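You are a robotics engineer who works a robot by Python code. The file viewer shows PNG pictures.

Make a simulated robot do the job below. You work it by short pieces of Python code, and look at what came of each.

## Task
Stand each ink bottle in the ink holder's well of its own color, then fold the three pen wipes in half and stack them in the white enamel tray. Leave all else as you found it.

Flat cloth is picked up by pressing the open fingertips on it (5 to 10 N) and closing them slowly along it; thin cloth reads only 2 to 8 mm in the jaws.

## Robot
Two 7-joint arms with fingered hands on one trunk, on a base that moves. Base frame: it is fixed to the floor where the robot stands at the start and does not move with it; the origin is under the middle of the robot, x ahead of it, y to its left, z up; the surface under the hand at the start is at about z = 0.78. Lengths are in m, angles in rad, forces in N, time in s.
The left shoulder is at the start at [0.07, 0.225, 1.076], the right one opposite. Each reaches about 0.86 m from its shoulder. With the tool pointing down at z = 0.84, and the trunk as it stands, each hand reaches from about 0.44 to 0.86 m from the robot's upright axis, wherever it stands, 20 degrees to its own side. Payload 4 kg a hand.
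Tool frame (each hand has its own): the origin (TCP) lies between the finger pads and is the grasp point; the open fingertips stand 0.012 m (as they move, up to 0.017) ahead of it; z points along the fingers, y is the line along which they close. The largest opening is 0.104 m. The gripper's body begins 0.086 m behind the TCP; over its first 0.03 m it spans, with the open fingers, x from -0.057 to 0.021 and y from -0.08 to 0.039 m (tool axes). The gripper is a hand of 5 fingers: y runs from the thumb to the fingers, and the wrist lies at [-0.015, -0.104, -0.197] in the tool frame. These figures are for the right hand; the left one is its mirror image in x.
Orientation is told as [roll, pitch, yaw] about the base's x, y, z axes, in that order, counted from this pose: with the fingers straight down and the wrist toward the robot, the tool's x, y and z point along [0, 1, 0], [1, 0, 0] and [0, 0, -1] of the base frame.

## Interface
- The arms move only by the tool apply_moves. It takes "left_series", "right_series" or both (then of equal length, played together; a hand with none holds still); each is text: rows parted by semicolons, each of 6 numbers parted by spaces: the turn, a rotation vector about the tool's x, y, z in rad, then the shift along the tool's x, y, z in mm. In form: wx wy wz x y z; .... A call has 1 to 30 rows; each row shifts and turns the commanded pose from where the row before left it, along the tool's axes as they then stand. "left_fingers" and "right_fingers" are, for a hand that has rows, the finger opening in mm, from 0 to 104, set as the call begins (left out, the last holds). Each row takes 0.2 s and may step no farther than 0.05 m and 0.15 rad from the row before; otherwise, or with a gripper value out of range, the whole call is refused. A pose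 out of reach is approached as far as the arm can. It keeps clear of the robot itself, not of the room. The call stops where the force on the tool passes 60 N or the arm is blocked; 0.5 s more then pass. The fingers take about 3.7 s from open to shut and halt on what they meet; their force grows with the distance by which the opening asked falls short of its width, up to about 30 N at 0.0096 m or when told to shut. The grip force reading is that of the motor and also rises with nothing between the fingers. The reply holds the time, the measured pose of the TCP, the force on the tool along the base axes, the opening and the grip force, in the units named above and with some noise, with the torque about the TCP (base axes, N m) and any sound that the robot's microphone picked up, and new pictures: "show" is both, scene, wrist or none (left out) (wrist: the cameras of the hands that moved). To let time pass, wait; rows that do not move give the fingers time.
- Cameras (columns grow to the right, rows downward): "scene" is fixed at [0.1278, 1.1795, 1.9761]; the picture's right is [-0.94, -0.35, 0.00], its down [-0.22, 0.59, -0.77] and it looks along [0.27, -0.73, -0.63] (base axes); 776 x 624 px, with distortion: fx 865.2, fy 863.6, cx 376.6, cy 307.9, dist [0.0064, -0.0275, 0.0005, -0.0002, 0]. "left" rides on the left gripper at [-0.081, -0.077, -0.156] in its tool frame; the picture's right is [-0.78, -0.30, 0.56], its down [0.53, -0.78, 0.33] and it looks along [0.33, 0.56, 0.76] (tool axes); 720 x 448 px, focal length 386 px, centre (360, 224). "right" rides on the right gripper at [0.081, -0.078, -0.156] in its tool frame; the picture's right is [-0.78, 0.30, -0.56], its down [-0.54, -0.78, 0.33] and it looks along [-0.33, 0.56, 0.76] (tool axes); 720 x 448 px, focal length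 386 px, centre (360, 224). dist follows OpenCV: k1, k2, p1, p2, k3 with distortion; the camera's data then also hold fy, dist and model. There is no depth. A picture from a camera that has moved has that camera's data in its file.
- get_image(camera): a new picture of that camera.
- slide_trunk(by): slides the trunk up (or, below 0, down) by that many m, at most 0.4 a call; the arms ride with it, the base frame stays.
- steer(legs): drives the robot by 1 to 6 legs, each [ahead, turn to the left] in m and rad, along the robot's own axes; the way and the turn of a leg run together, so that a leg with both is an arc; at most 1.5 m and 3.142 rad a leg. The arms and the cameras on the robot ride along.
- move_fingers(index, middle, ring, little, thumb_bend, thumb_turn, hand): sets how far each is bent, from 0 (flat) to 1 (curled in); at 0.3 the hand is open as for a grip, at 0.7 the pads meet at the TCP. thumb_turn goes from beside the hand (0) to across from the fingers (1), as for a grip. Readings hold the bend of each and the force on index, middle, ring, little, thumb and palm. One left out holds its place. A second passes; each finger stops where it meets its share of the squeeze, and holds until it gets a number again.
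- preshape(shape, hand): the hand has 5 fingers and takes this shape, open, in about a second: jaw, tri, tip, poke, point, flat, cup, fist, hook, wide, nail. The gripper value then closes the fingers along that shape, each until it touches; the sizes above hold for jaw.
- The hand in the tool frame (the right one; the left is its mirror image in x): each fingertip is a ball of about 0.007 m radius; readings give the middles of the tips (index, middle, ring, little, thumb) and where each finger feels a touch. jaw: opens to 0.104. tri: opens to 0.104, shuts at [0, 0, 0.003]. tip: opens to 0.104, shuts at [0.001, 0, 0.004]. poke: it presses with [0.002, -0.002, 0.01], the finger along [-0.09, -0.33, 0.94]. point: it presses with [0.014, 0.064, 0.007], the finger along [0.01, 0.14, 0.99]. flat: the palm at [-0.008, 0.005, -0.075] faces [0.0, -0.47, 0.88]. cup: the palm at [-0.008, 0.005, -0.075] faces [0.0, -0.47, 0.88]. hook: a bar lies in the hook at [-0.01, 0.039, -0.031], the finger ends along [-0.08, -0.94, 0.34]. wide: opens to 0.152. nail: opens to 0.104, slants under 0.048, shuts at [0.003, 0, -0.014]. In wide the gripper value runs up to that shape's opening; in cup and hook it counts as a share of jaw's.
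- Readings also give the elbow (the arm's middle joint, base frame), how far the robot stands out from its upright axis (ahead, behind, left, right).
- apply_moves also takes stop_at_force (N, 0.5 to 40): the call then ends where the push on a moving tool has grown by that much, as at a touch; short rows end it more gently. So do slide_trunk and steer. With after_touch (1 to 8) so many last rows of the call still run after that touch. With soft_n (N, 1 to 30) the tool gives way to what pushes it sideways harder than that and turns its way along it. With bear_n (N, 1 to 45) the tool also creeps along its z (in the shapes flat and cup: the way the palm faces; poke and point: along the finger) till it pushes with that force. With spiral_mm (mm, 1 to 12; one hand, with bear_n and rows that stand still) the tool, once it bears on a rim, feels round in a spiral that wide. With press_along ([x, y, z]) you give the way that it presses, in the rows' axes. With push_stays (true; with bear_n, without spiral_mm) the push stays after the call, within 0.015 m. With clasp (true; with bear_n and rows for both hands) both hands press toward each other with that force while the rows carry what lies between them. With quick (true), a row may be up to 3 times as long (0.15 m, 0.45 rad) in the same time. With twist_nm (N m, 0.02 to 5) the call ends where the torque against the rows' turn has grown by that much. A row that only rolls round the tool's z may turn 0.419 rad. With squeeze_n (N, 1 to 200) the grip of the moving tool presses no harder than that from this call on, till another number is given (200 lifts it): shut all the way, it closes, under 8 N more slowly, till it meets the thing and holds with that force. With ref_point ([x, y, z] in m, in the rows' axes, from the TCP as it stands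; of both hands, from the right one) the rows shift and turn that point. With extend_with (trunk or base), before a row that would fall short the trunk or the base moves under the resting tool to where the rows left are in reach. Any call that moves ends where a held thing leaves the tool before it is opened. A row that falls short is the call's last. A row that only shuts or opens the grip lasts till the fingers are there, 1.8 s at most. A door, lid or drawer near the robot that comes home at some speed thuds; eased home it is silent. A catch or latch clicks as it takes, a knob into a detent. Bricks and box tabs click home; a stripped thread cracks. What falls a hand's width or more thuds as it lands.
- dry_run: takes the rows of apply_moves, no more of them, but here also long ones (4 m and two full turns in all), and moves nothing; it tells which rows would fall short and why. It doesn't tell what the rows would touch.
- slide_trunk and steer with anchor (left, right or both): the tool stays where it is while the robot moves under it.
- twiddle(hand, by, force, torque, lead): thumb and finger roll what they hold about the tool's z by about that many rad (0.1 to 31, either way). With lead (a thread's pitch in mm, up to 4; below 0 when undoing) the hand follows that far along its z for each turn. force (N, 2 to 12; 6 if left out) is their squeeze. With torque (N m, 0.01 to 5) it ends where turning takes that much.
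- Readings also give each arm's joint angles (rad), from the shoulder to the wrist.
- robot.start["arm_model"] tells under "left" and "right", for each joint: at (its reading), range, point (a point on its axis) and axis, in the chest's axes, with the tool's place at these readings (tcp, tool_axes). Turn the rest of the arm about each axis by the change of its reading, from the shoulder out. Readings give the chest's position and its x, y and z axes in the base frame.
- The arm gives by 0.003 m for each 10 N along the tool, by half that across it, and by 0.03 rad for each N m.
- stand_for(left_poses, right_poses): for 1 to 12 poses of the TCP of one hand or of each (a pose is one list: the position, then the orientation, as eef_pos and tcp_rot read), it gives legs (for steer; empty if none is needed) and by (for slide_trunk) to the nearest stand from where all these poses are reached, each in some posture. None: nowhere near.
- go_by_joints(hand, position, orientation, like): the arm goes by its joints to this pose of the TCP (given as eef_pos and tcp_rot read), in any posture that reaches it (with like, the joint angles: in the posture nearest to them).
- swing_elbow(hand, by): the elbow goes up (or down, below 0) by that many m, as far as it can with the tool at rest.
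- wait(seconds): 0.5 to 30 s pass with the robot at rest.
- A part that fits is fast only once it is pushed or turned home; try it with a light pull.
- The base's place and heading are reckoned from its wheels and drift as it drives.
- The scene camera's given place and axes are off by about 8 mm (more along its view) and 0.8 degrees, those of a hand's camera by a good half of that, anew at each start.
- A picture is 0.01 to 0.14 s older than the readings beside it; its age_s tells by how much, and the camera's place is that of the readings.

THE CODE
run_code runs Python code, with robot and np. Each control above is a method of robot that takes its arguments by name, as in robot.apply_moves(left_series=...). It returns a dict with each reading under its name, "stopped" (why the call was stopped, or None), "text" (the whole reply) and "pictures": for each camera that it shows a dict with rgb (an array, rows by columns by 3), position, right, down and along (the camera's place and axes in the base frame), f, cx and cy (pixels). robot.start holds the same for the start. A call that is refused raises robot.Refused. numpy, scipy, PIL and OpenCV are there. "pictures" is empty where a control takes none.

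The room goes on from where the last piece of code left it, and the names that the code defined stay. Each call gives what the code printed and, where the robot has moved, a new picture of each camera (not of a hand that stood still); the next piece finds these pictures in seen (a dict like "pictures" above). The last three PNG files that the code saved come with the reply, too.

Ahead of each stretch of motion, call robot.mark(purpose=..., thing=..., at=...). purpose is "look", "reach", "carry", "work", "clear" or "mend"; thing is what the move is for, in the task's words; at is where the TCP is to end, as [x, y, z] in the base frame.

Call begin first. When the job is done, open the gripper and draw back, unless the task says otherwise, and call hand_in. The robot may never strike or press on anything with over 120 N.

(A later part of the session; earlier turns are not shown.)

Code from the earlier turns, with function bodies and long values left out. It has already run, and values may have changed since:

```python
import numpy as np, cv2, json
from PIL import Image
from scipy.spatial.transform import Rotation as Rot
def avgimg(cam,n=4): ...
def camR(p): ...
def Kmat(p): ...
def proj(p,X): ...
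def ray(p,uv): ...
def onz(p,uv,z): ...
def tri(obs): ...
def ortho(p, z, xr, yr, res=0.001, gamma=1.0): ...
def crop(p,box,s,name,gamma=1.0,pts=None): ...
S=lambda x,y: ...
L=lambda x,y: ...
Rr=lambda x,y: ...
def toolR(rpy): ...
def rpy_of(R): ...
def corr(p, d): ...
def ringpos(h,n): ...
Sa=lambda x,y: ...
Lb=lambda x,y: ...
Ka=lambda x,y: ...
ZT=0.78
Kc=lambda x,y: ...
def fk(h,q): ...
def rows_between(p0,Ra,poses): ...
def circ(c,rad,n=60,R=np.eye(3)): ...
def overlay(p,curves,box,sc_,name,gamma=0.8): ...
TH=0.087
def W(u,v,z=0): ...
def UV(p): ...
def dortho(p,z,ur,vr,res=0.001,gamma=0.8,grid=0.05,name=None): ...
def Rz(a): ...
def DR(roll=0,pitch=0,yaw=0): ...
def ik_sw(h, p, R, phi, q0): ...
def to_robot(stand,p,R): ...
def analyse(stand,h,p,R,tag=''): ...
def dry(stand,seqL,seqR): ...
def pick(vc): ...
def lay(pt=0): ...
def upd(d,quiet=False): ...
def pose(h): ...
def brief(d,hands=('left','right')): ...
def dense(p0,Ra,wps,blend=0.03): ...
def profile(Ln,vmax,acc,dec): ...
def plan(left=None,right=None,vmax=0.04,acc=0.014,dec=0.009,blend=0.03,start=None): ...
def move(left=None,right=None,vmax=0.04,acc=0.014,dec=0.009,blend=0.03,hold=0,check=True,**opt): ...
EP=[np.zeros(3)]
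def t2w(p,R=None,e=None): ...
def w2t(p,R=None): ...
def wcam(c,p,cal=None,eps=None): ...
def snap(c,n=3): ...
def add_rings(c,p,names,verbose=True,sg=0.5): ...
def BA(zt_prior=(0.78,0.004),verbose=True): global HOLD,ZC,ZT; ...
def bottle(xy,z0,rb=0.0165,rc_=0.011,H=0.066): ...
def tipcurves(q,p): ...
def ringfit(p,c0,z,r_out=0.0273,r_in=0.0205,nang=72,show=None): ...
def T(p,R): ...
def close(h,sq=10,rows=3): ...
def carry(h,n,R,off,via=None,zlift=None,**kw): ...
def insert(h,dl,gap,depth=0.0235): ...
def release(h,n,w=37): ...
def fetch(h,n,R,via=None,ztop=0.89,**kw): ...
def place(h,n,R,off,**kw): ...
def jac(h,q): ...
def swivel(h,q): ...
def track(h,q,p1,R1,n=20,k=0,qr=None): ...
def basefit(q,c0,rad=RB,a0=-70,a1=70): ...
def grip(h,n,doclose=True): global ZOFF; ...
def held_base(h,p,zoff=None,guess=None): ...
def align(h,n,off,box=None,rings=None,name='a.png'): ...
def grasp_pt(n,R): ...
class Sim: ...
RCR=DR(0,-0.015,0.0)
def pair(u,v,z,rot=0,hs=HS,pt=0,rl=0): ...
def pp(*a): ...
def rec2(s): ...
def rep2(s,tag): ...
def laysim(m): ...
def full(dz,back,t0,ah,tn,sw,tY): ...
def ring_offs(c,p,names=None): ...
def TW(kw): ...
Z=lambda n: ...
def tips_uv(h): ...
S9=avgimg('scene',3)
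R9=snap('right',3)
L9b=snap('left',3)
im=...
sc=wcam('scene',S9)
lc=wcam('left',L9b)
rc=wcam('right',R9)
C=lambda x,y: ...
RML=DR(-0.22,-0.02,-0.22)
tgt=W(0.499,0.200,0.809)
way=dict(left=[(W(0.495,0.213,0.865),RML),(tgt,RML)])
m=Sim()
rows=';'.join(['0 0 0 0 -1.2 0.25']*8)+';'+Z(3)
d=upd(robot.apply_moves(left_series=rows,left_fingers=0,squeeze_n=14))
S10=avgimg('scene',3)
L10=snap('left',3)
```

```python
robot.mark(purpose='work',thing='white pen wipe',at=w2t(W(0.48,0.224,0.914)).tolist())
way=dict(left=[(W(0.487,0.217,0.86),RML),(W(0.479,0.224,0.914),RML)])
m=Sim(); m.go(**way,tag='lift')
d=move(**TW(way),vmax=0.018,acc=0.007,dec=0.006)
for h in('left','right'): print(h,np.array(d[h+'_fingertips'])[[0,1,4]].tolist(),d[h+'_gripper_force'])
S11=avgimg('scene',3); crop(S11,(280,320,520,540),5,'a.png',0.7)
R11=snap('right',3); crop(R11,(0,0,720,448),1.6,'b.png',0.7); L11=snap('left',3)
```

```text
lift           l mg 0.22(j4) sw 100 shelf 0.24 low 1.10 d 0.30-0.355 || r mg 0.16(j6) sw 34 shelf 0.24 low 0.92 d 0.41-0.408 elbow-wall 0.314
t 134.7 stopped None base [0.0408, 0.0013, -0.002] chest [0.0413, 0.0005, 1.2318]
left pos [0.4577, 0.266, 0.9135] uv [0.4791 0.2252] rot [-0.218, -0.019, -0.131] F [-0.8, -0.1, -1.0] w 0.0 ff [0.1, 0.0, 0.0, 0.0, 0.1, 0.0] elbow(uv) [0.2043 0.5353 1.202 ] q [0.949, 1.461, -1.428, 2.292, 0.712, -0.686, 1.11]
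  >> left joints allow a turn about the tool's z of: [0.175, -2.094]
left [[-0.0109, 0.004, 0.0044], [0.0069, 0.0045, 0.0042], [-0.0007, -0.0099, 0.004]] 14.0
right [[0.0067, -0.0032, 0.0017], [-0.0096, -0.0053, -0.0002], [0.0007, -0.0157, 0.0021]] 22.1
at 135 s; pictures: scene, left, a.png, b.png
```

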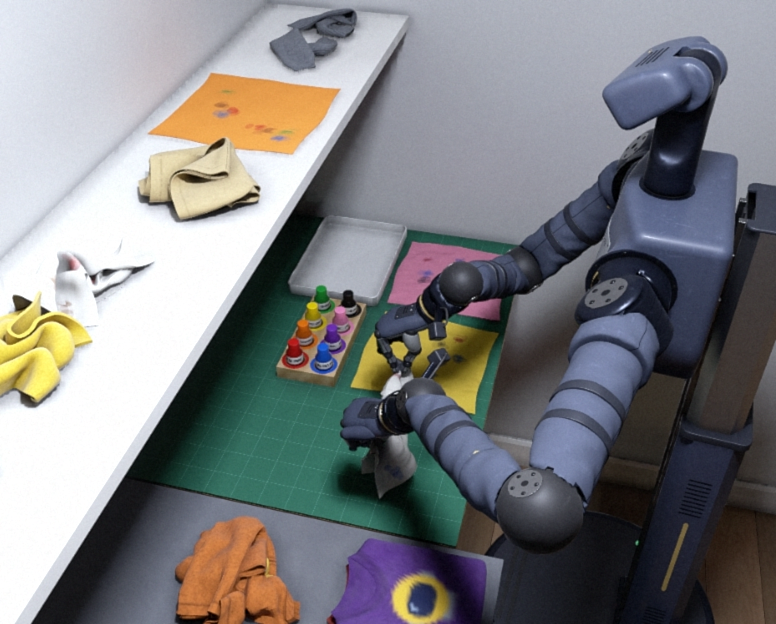

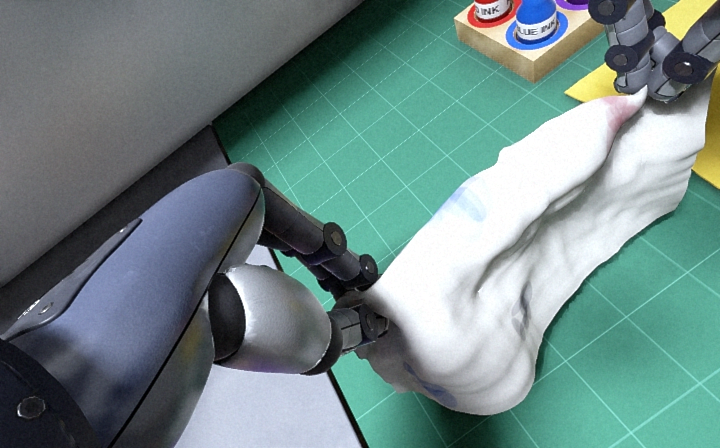

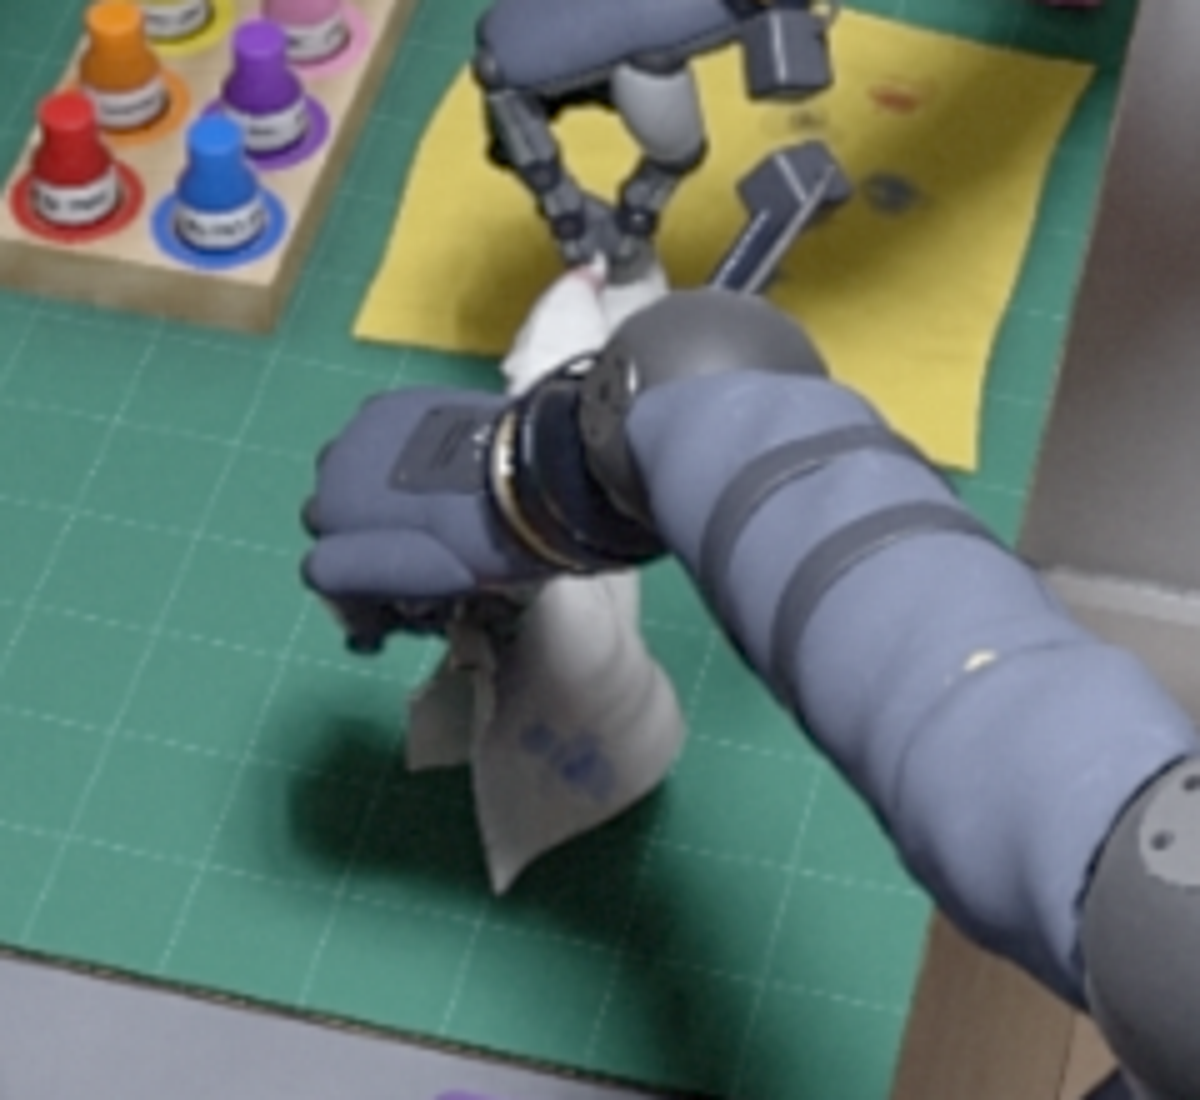

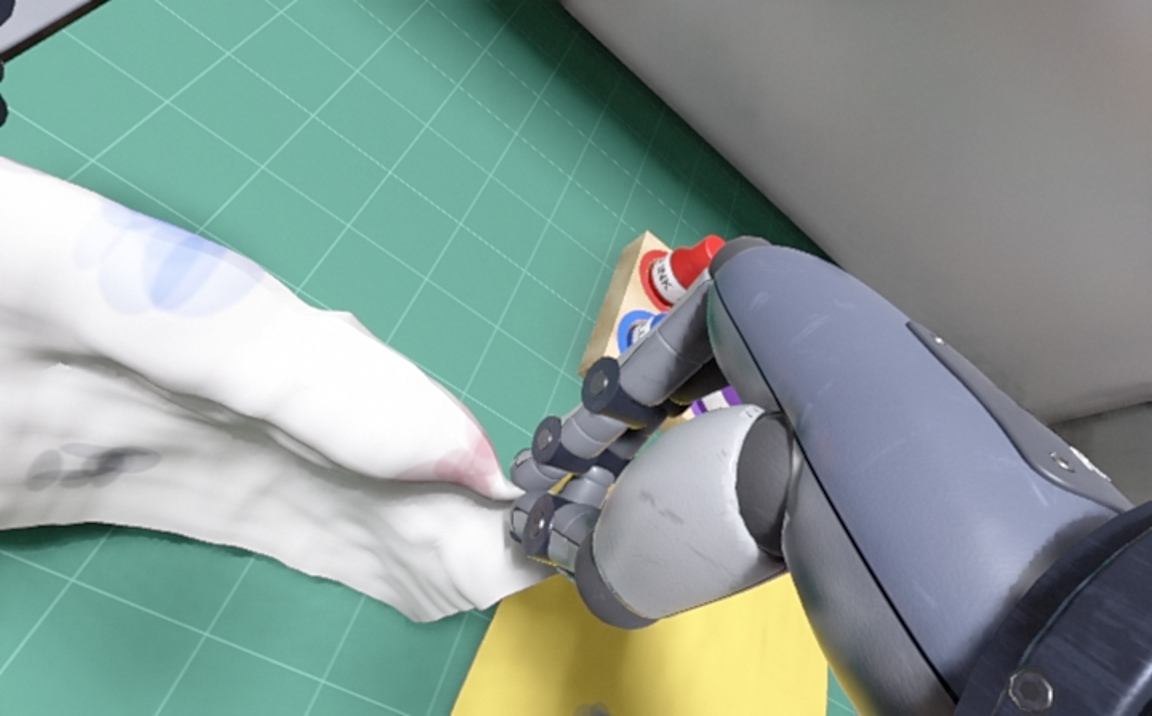

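```python
sc=wcam('scene',S11); C=lambda x,y:(280+x/5,320+y/5)
def onv(p,uv,v):
    r=UV(ray(p,uv)); o=UV(p['position']); return o+r*(v-o[1])/r[1]
for n,uv in dict(near=(500,893),far=(410,768),far2=(412,700),bulge=(684,742),top=(480,640),tip=(462,660)).items():
    print(n,[np.round(onv(sc,C(*uv),v),3).tolist() for v in(0.19,0.21,0.23,0.25)])
print(tips_uv('left')[[0,1,4]])
lc=wcam('left',L11); rc=wcam('right',R11)
for n,o in dict(bulge=[(sc,C(684,742)),(lc,(510,410))],grey=[(lc,(523,312)),(rc,(58,291))],bluespot=[(sc,C(580,765)),(lc,(432,388))],edge=[(lc,(677,205)),(rc,(262,388))],blue2=[(lc,(462,203)),(rc,(117,173))]).items():
    X,e=tri(o); print(n,UV(X),e)
crop(S11,(330,410,440,520),10,'a.png',0.55); crop(L11,(300,60,720,448),3,'b.png',0.9)
```

```text
near [[0.477, 0.19, 0.722], [0.472, 0.21, 0.748], [0.466, 0.23, 0.774], [0.461, 0.25, 0.8]]
far [[0.51, 0.19, 0.782], [0.504, 0.21, 0.806], [0.498, 0.23, 0.831], [0.492, 0.25, 0.855]]
far2 [[0.509, 0.19, 0.818], [0.503, 0.21, 0.842], [0.497, 0.23, 0.866], [0.491, 0.25, 0.89]]
bulge [[0.411, 0.19, 0.824], [0.407, 0.21, 0.848], [0.403, 0.23, 0.872], [0.399, 0.25, 0.895]]
top [[0.484, 0.19, 0.856], [0.478, 0.21, 0.879], [0.473, 0.23, 0.902], [0.468, 0.25, 0.925]]
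tip [[0.49, 0.19, 0.844], [0.485, 0.21, 0.868], [0.479, 0.23, 0.891], [0.474, 0.25, 0.914]]
[[0.4797 0.2121 0.9116]
 [0.484  0.229  0.908 ]
 [0.4683 0.2249 0.9096]]
bulge [0.4099 0.1976 0.8335] [array([-0.3, -0. ]), array([0.6, 0.7])]
grey [0.4431 0.1583 0.8512] [array([0., 0.]), array([ 0. , -0.1])]
bluespot [0.4402 0.2259 0.8451] [array([-0.4, -0.2]), array([0.8, 1.2])]
edge [0.4484 0.033  0.8124] [array([0., 0.]), array([ 0., -0.])]
blue2 [0.4739 0.1574 0.9324] [array([3.7, 2.9]), array([ 2.2, -5.4])]
at 135 s; pictures: a.png, b.png
```

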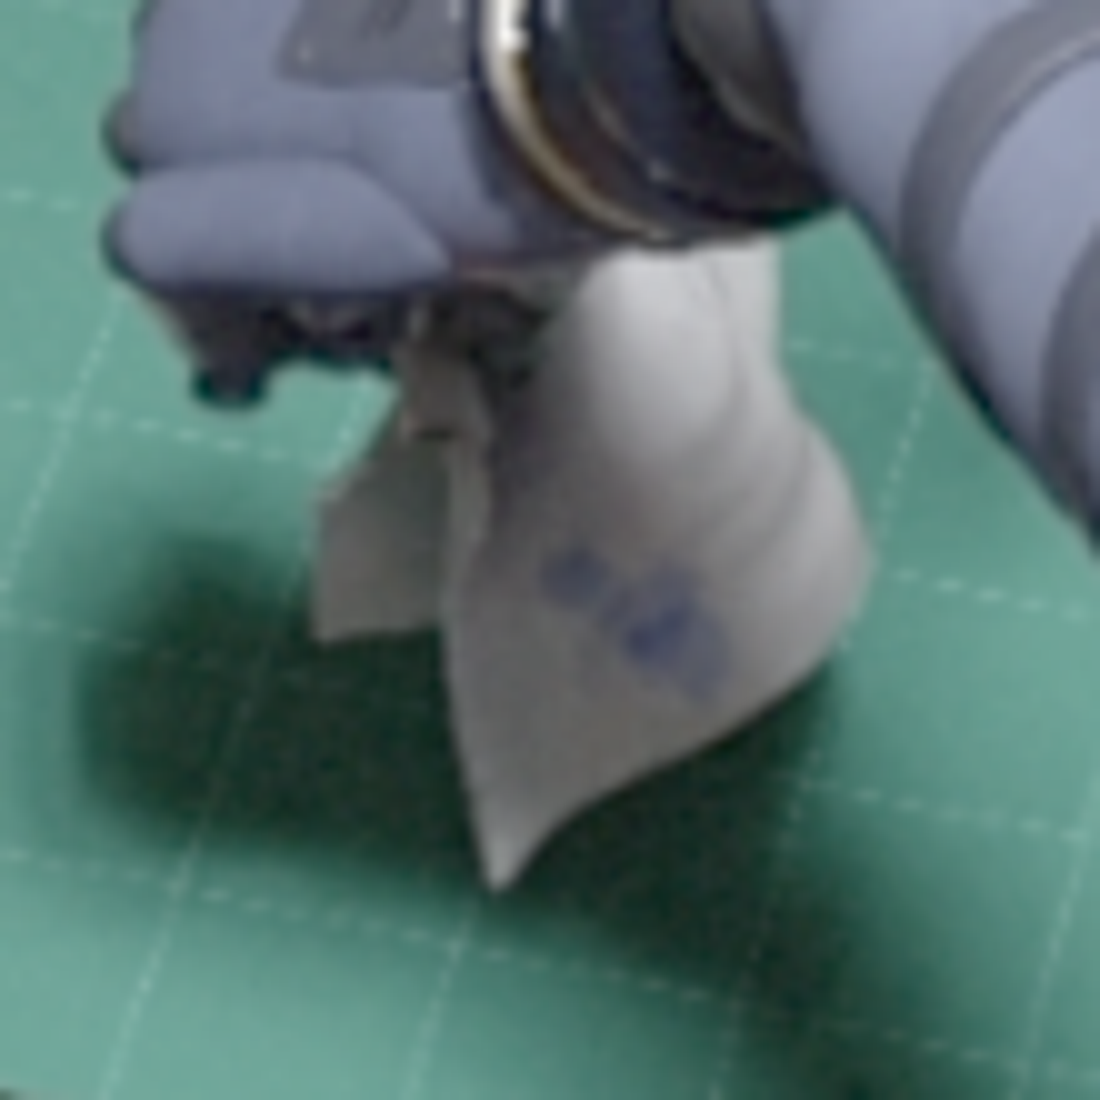

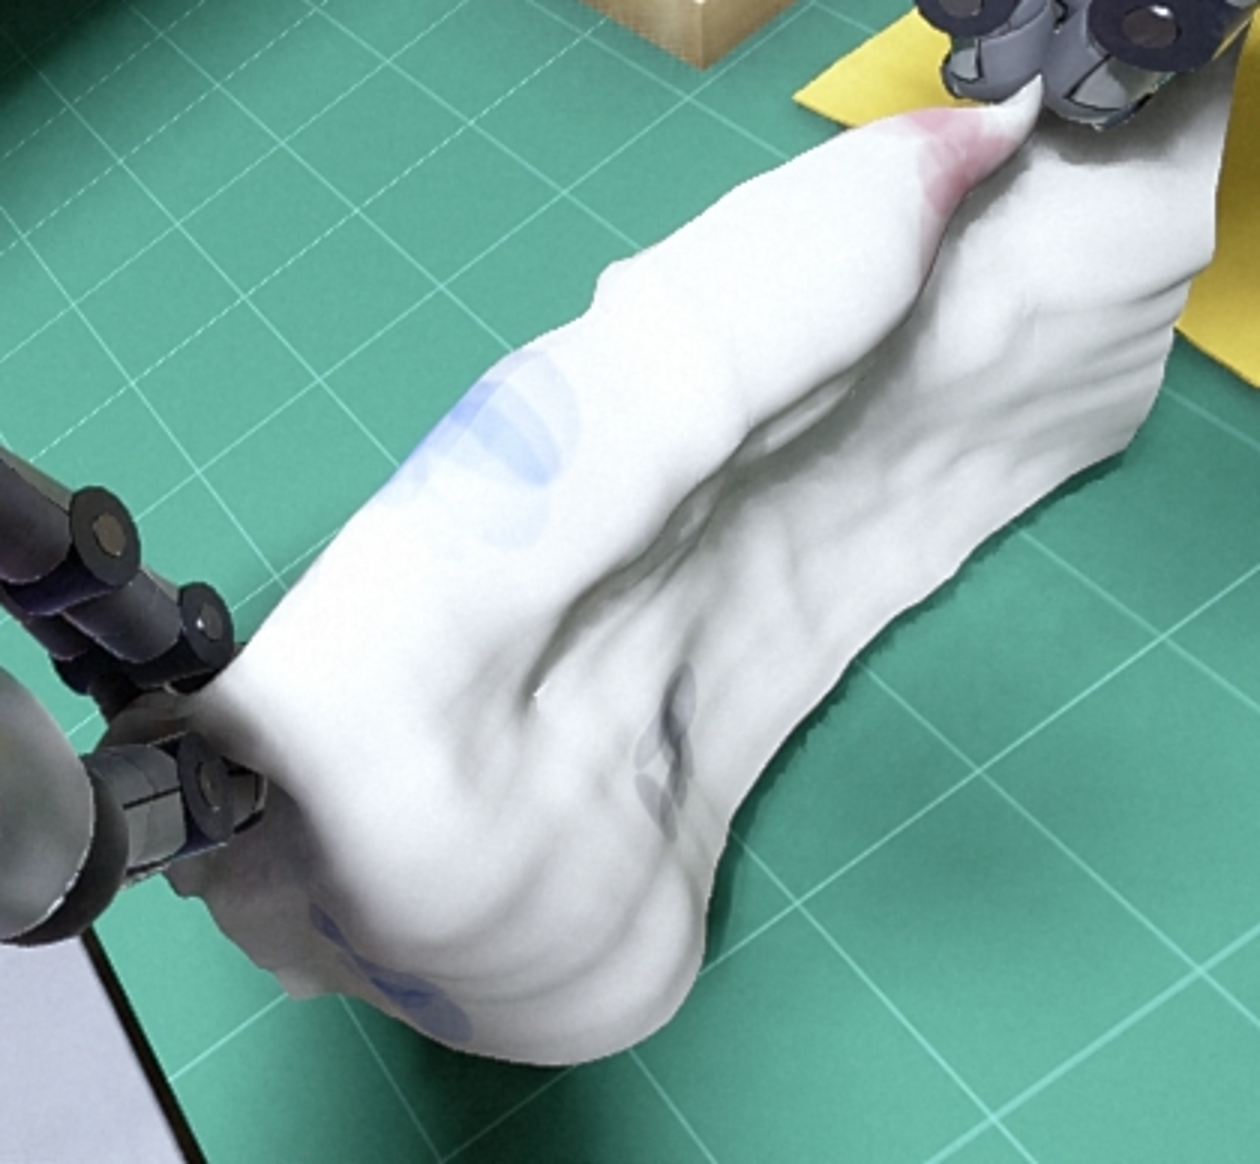

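```python
def hold2(u,vr,z,dv=0.179,du=-0.006,dz=-0.008,rot=0,Rl=None,Rr=None,pt=0):
    Rl=RML if Rl is None else Rl; Rr=RCR if Rr is None else Rr; Q=Rz(TH+rot)@Rot.from_euler('y',pt).as_matrix()@Rz(-TH)
    r=W(u,vr,z); return (r+Rz(rot)@W(du,dv,dz),Q@Rl),(r,Q@Rr)
def hh(*a,**k):
    x=[hold2(*w[:3],**{**k,**(w[3] if len(w)>3 else {})}) for w in a]; return dict(left=[i[0] for i in x],right=[i[1] for i in x])
way=hh((0.475,-0.225,0.928))
m=Sim(); m.go(**way,tag='right'); m.base(0.12,-0.30,tag='to L'); print([UV(m.pose(h)[0]) for h in m.q])
m.go(**hh((0.545,-0.511,0.915)),tag='front'); m.go(**hh((0.60,-0.511,0.895),(0.69,-0.511,0.88),(0.765,-0.511,0.805)),tag='lay')
```

```text
right          l mg 0.16(j4) sw 70 shelf 0.24 low 1.02 d 0.28-0.330 || r mg 0.16(j6) sw 54 shelf 0.24 low 0.92 d 0.30-0.398 elbow-wall 0.080
to L base [ 0.158 -0.018 -0.3    1.232] l mg 0.33(j4) sw 70 shelf 0.17 low 1.02 d 0.33-0.330 || r mg 0.21(j4) sw 54 shelf 0.22 low 0.96 d 0.30-0.298 elbow-wall 0.030
[array([ 0.5535, -0.1989,  0.92  ]), array([ 0.5063, -0.3717,  0.928 ])]
front          l mg 0.35(j6) sw 61 shelf 0.17 low 1.00 d 0.34-0.448 || r mg 0.24(j4) sw 65 shelf 0.20 low 0.97 d 0.31-0.416 elbow-wall -0.010
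lay            l mg 0.39(j6) sw 67 shelf 0.17 low 1.00 d 0.45-0.594 || r mg 0.51(j4) sw 44 shelf 0.17 low 0.99 d 0.43-0.627 elbow-wall -0.006
at 135 s; pictures: none, as the robot has not moved
```

```python
robot.mark(purpose='carry',thing='white pen wipe',at=w2t(W(0.765,-0.511,0.805)).tolist())
d=move(**TW(way),vmax=0.028,acc=0.007,dec=0.006)
print([d[h+'_gripper_force'] for h in('left','right')],'swivel',swivel('right',np.array(d['right_joint angles'])))
for sw in(-0.08,-0.11):
    m=Sim(); m.swing('right',sw); m.base(0.125,-0.30,tag='to L')
    m.go(**hh((0.545,-0.511,0.915)),tag='front'); m.go(**hh((0.60,-0.511,0.895),(0.69,-0.511,0.88),(0.765,-0.511,0.805)),tag='lay')
S12=avgimg('scene',3); crop(S12,(320,230,540,450),5,'a.png',0.7)
```

```text
t 138.1 stopped None base [0.0408, 0.0013, -0.002] chest [0.0413, 0.0003, 1.2318]
left pos [0.4718, -0.005, 0.9212] uv [ 0.4696 -0.046 ] rot [-0.223, -0.023, -0.131] F [-2.3, 0.3, -0.9] w 0.0 ff [0.0, 0.0, 0.0, 0.0, 0.1, 0.1] elbow(uv) [0.3944 0.344  1.081 ] q [1.025, 0.534, -1.468, 2.189, 0.435, -1.422, 1.553]
right pos [0.4946, -0.1826, 0.9278] uv [ 0.4769 -0.2249] rot [0.0, -0.012, 0.089] F [0.5, 0.2, -0.2] w 0.0 ff [0.0, 0.1, 0.0, 0.1, 0.0, 0.1] elbow(uv) [ 0.1845 -0.4628  1.013 ] q [0.408, 0.77, -0.641, 2.299, 0.438, -1.546, 0.831]
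  >> left joints allow a turn about the tool's z of: [1.047, -1.571]
  >> right joints allow a turn about the tool's z of: [0.524, -4.189]
[14.4, 22.0] swivel 53.51370511355677
swing          l mg 0.32(j4) sw 71 shelf 0.25 low 1.03 d 0.33-0.329 || r mg 0.21(j4) sw 26 shelf 0.24 low 0.88 d 0.30-0.299 elbow-wall 0.081
to L base [ 0.163 -0.019 -0.3    1.232] l mg 0.32(j4) sw 71 shelf 0.16 low 1.03 d 0.33-0.329 || r mg 0.21(j4) sw 26 shelf 0.21 low 0.88 d 0.30-0.299 elbow-wall 0.138
front          l mg 0.34(j6) sw 62 shelf 0.16 low 1.01 d 0.34-0.445 || r mg 0.24(j4) sw 35 shelf 0.20 low 0.89 d 0.31-0.412 elbow-wall 0.069
lay            l mg 0.38(j6) sw 69 shelf 0.17 low 1.01 d 0.45-0.591 || r mg 0.57(j2) sw 22 shelf 0.17 low 0.93 d 0.42-0.622 elbow-wall 0.071
swing          l mg 0.32(j4) sw 71 shelf 0.25 low 1.03 d 0.33-0.329 || r mg 0.21(j4) sw 3 shelf 0.24 low 0.86 d 0.30-0.299 elbow-wall 0.081
to L base [ 0.163 -0.019 -0.3    1.232] l mg 0.32(j4) sw 71 shelf 0.16 low 1.03 d 0.33-0.329 || r mg 0.21(j4) sw 3 shelf 0.21 low 0.86 d 0.30-0.299 elbow-wall 0.244
front          l mg 0.34(j6) sw 62 shelf 0.16 low 1.01 d 0.34-0.445 || r mg 0.24(j4) sw 12 shelf 0.20 low 0.86 d 0.31-0.412 elbow-wall 0.146
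lay            l mg 0.38(j6) sw 69 shelf 0.17 low 1.01 d 0.45-0.591 || r mg 0.41(j6) sw 4 shelf 0.17 low 0.89 d 0.42-0.622 elbow-wall 0.146
at 138 s; pictures: scene, right, left, a.png
```

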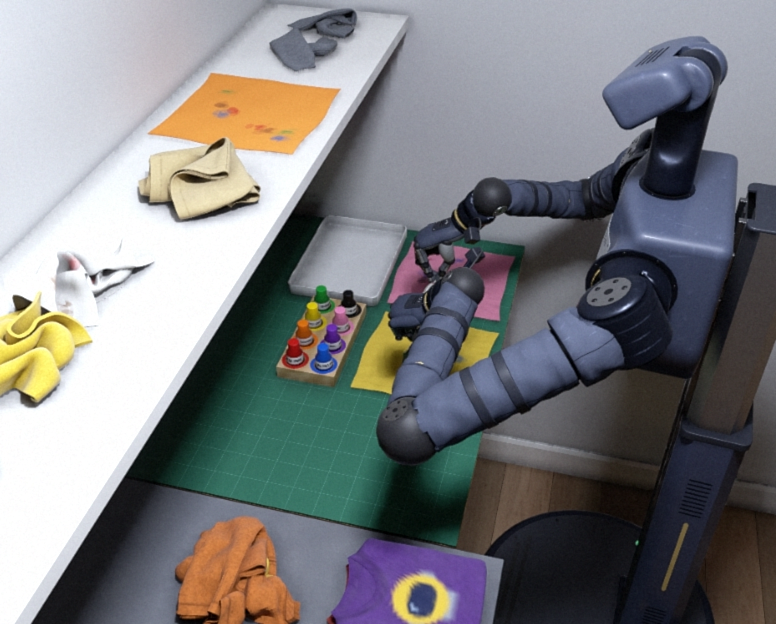

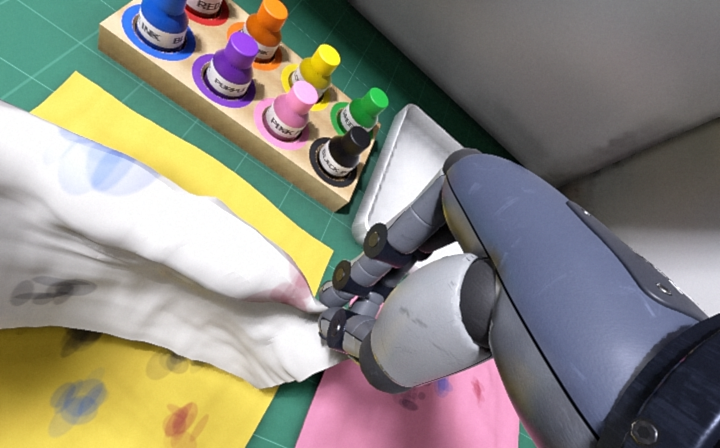

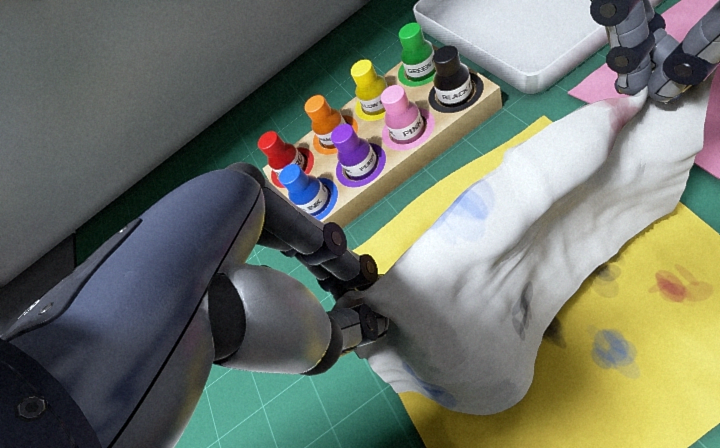

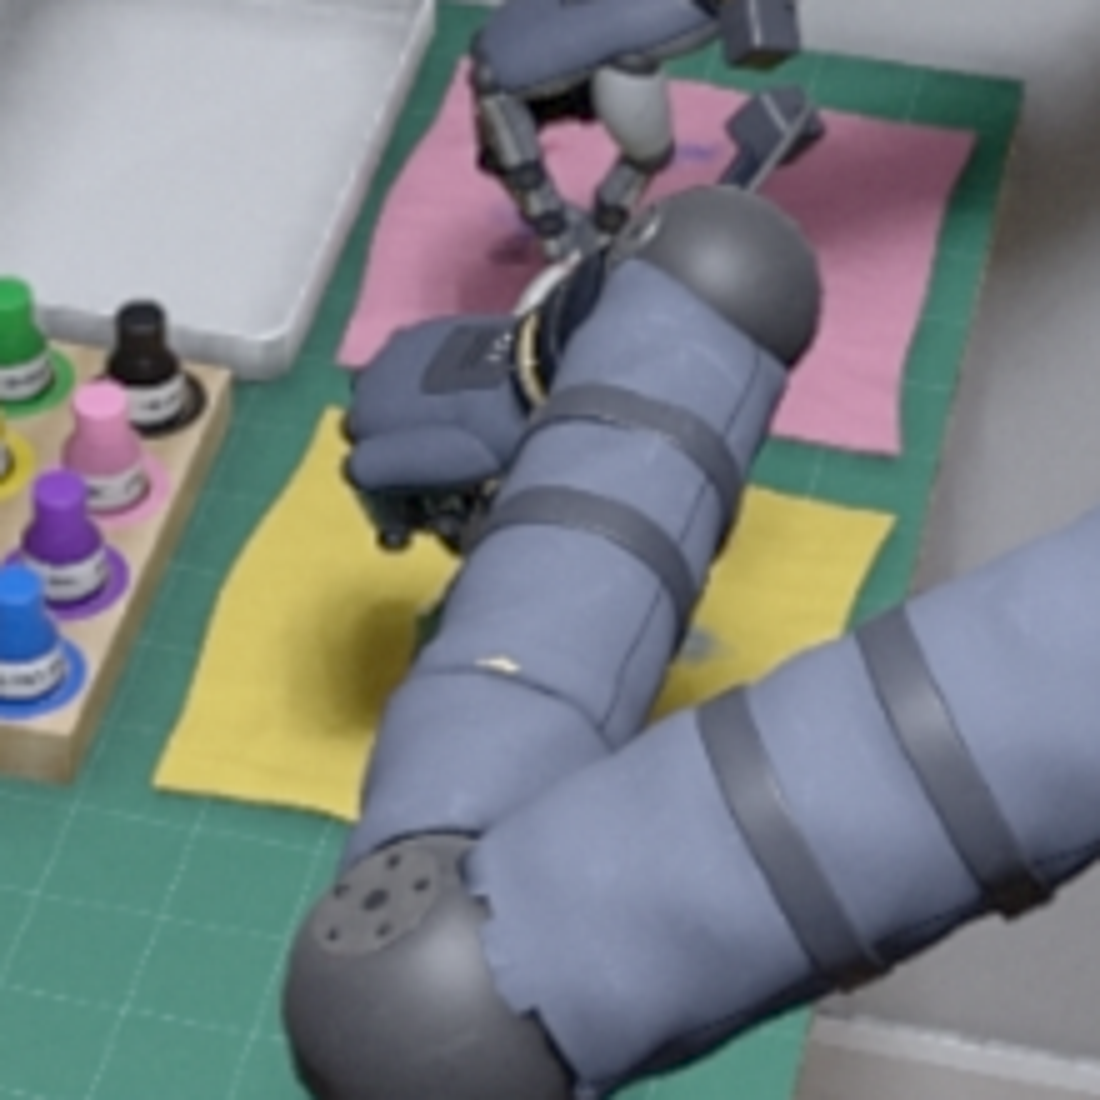

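```python
d=upd(robot.swing_elbow(hand='right',by=-0.085)); brief(d,['right']); print('swivel',swivel('right',np.array(d['right_joint angles'])))
m=Sim(); m.base(0.13,-0.30,tag='to L')
assert swivel('right',np.array(d['right_joint angles']))<36
d=upd(robot.steer(legs=[[0.13,-0.30]])); brief(d); EP.append(EP[-1].copy())
L13=snap('left',3); R13=snap('right',3); S13=avgimg('scene',3)
print([d[h+'_gripper_force'] for h in('left','right')]); print(ring_offs('left',L13),ring_offs('right',R13))
```

```text
t 139.5 stopped None base [0.0408, 0.0013, -0.002] chest [0.0411, 0.001, 1.2321]
right pos [0.4942, -0.1818, 0.9276] uv [ 0.4765 -0.2241] rot [0.0, -0.01, 0.089] F [0.4, -0.7, -1.1] w 0.0 ff [0.0, 0.0, 0.0, 0.0, 0.0, 0.1] elbow(uv) [ 0.154  -0.3517  0.93  ] q [0.175, 0.363, -0.272, 2.299, 0.232, -1.703, 0.382]
swivel 24.28395278798532
to L base [ 0.168 -0.019 -0.3    1.232] l mg 0.32(j4) sw 71 shelf 0.16 low 1.03 d 0.33-0.329 || r mg 0.21(j4) sw 24 shelf 0.21 low 0.88 d 0.30-0.299 elbow-wall 0.145
t 141.6 stopped None base [0.1694, -0.0222, -0.292] chest [0.1697, -0.0178, 1.2321]
left pos [0.5801, -0.1485, 0.9209] uv [ 0.565  -0.1983] rot [-0.225, -0.021, -0.428] F [-1.2, 0.7, -0.3] w 0.0 ff [0.0, 0.1, 0.0, 0.0, 0.0, 0.0] elbow(uv) [0.6073 0.196  1.081 ] q [1.023, 0.534, -1.466, 2.189, 0.433, -1.421, 1.552]
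right pos [0.55, -0.3247, 0.9282] uv [ 0.5197 -0.3713] rot [-0.002, -0.012, -0.208] F [-0.6, -0.9, -0.5] w 0.0 ff [0.1, 0.0, 0.0, 0.0, 0.1, 0.1] elbow(uv) [ 0.1749 -0.3997  0.93  ] q [0.175, 0.367, -0.276, 2.299, 0.23, -1.703, 0.386]
[13.4, 22.3]
[('blue', array([-0.2,  1.1]), 62), ('purple', array([0.2, 1. ]), 66)] [('green', array([1.3, 3. ]), 86), ('black', array([1. , 2.7]), 82)]
at 142 s; pictures: scene, right, left
```

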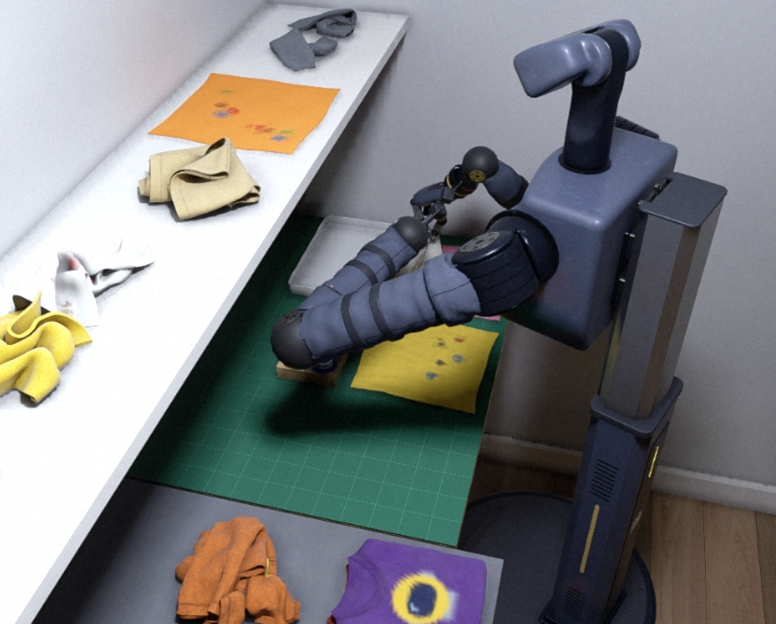

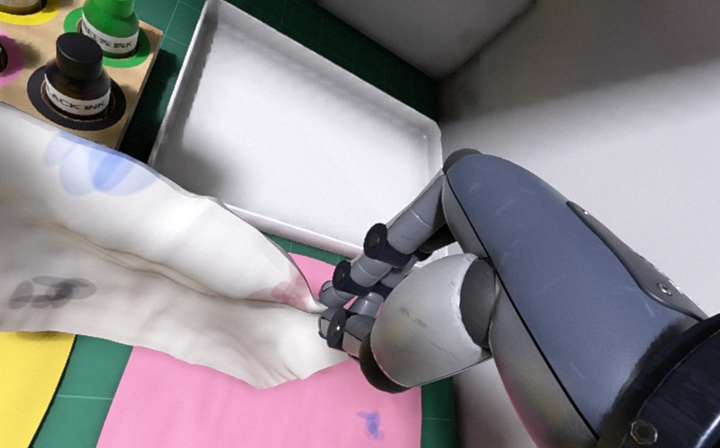

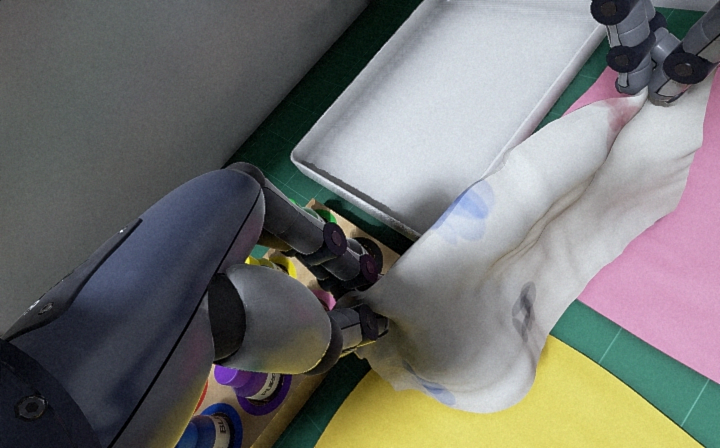

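```python
EP[-1][:2]-=np.array([0.0007,0.0022])
q=wcam('right',R13); print('wall',[UV(onz(q,uv,ZT))[:2] for uv in[(452,350),(456,440),(440,84)]])
print('tray',[UV(onz(q,uv,ZT+0.025))[:2] for uv in[(442,140),(330,62),(178,80),(300,232)]])
RMR=DR(-0.07,-0.015,0)
way=hh((0.53,-0.505,0.922),(0.585,-0.514,0.908,dict(Rr=RMR)),(0.635,-0.515,0.897,dict(Rr=RMR,du=-0.01)),(0.695,-0.515,0.868,dict(Rr=RMR,du=-0.012,dz=-0.005)))
m=Sim(); m.go(**way,tag='brush'); print('cam',m.cam)
d=move(**TW(way),vmax=0.02,acc=0.007,dec=0.006)
print([d[h+'_gripper_force'] for h in('left','right')])
S14=avgimg('scene',3); crop(S14,(260,160,480,360),5,'a.png',0.8)
```

```text
wall [array([ 0.5347, -0.5975]), array([ 0.4505, -0.5962]), array([ 0.9287, -0.6036])]
tray [array([ 0.7896, -0.5739]), array([ 0.813 , -0.4042]), array([ 0.7003, -0.2732]), array([ 0.6025, -0.3954])]
brush          l mg 0.31(j6) sw 67 shelf 0.16 low 1.00 d 0.34-0.522 || r mg 0.23(j4) sw 27 shelf 0.16 low 0.88 d 0.30-0.533 elbow-wall 0.072
cam 9
t 146.6 stopped None base [0.1694, -0.0222, -0.292] chest [0.1704, -0.0186, 1.233]
left pos [0.7124, -0.2727, 0.863] uv [ 0.686  -0.3336] rot [-0.222, -0.023, -0.134] F [-1.6, 1.8, -1.4] w 0.0 ff [0.1, 0.0, 0.0, 0.0, 0.0, 0.1] elbow(uv) [0.5862 0.0573 1.065 ] q [1.028, 0.105, -1.405, 1.37, 0.374, -1.265, 1.564]
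right pos [0.7405, -0.4488, 0.8676] uv [ 0.6987 -0.5114] rot [-0.07, -0.018, 0.087] F [-0.8, -0.8, 0.0] w 0.0 ff [0.1, 0.0, 0.1, 0.0, 0.0, 0.0] elbow(uv) [ 0.2955 -0.4444  0.995 ] q [0.641, 0.354, -0.298, 1.309, 0.548, -1.189, -0.223]
  >> left joints allow a turn about the tool's z of: [1.047, -1.047]
  >> right joints allow a turn about the tool's z of: [2.094, -1.047]
[13.8, 21.7]
at 147 s; pictures: scene, right, left, a.png
```

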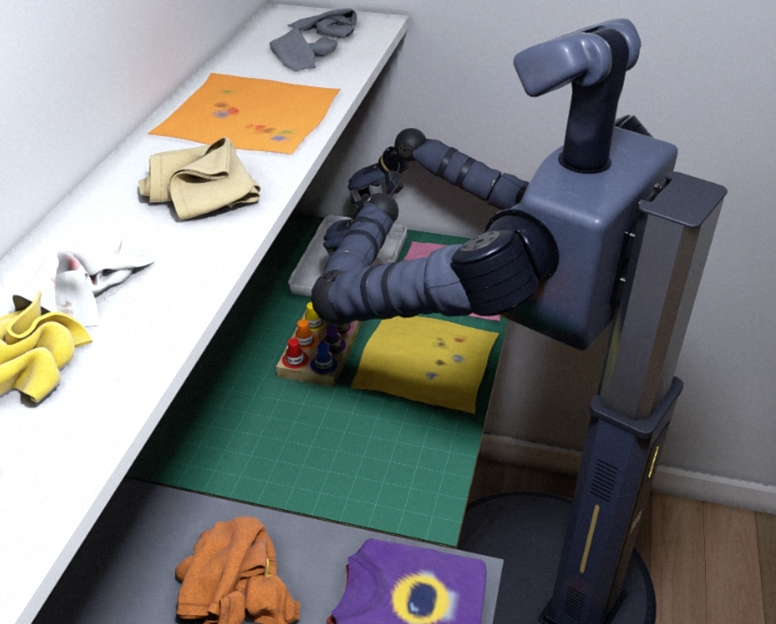

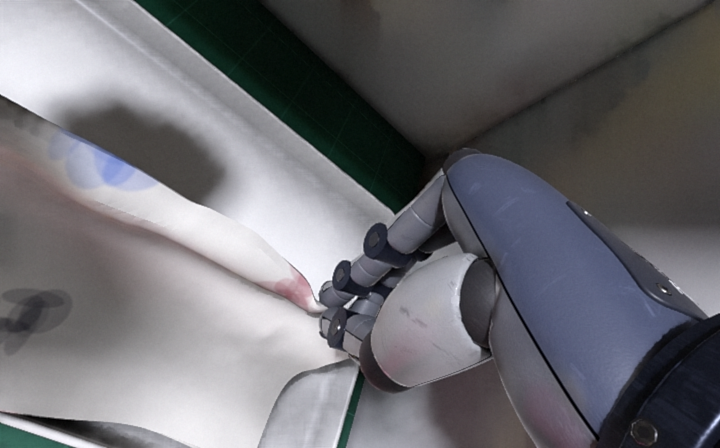

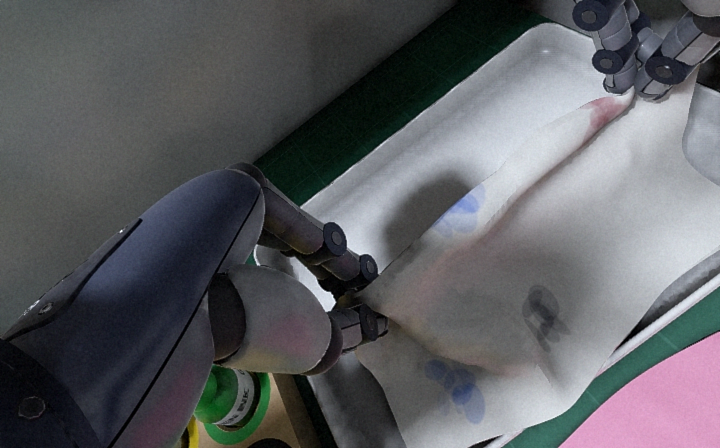

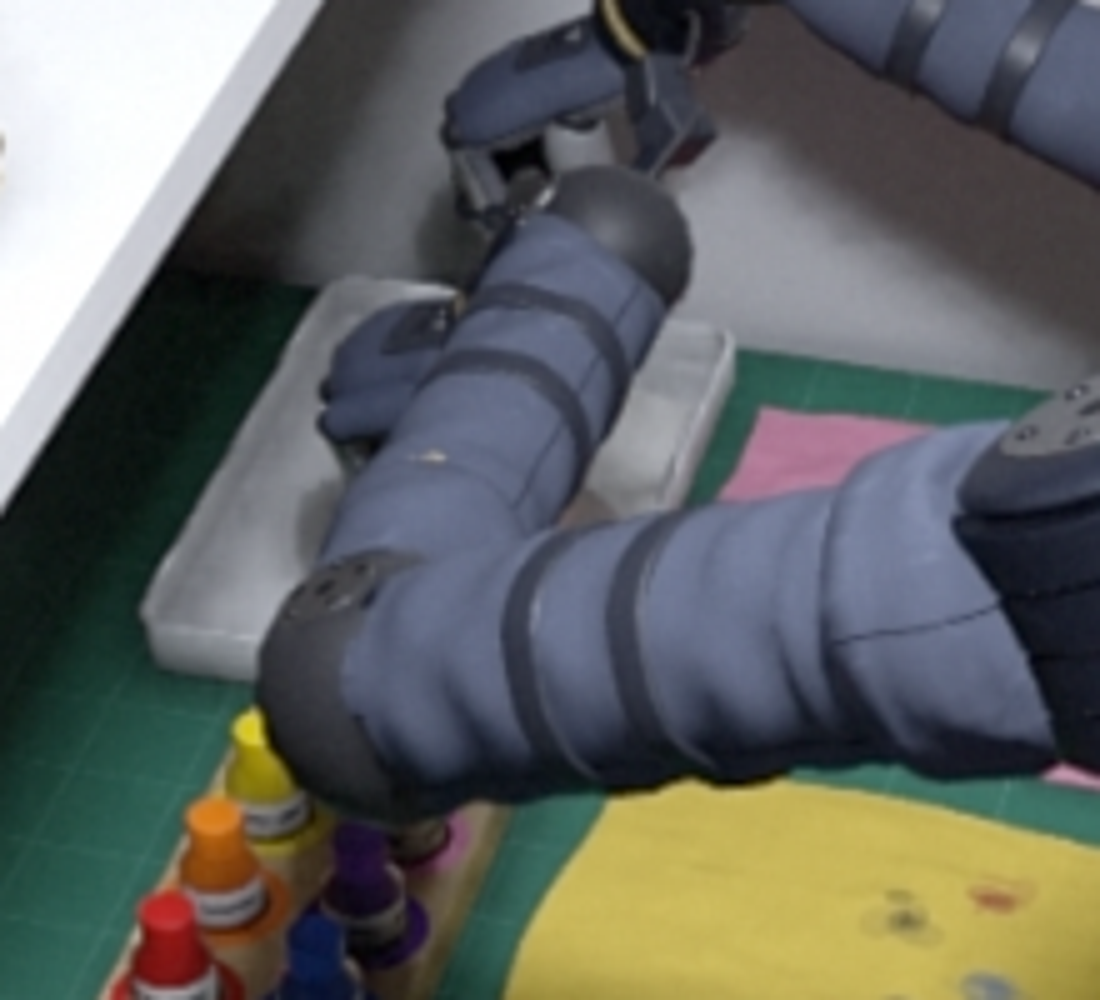

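```python
way=hh((0.735,-0.515,0.832,dict(Rr=RMR,du=-0.015,dz=-0.002)),(0.768,-0.515,0.805,dict(Rr=RMR,du=-0.017,dz=0.001)))
m=Sim(); m.go(**way,tag='lay')
d=move(**TW(way),vmax=0.016,acc=0.007,dec=0.005)
print([d[h+'_gripper_force'] for h in('left','right')])
L15=snap('left',3); R15=snap('right',3)
def trayview(ps,z=0.79,name='a.png',g=0.6,res=0.0005):
    im=[dortho(wcam(c,p),z,(0.58,0.84),(-0.60,-0.25),res,gamma=g) for c,p in ps]
    Image.fromarray(np.hstack(im)).save(name)
trayview([('left',L15),('right',R15)])
```

```text
lay            l mg 0.44(j2) sw 67 shelf 0.18 low 1.01 d 0.53-0.581 || r mg 0.58(j2) sw 23 shelf 0.19 low 0.95 d 0.54-0.615 elbow-wall 0.101
t 148.9 stopped None base [0.1694, -0.0222, -0.292] chest [0.1705, -0.0184, 1.2323]
left pos [0.7794, -0.2651, 0.806] uv [ 0.7534 -0.3318] rot [-0.216, -0.019, -0.129] F [-1.5, -0.8, -0.2] w 0.0 ff [0.0, 0.2, 0.1, 0.1, 0.1, 0.0] elbow(uv) [0.5766 0.039  1.061 ] q [1.016, 0.042, -1.408, 1.005, 0.407, -0.986, 1.45]
right pos [0.8118, -0.443, 0.8053] uv [ 0.7702 -0.5119] rot [-0.068, -0.016, 0.094] F [0.7, 0.7, 1.0] w 0.0 ff [0.0, 0.1, 0.0, 0.0, 0.0, 0.1] elbow(uv) [ 0.3704 -0.4147  1.035 ] q [0.864, 0.185, -0.346, 0.705, 0.559, -0.88, -0.403]
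  >> left joints allow a turn about the tool's z of: [0.698, -0.698]
  >> right joints allow a turn about the tool's z of: [1.222, -0.349]
[13.8, 22.2]
at 149 s; pictures: scene, right, left, a.png
```

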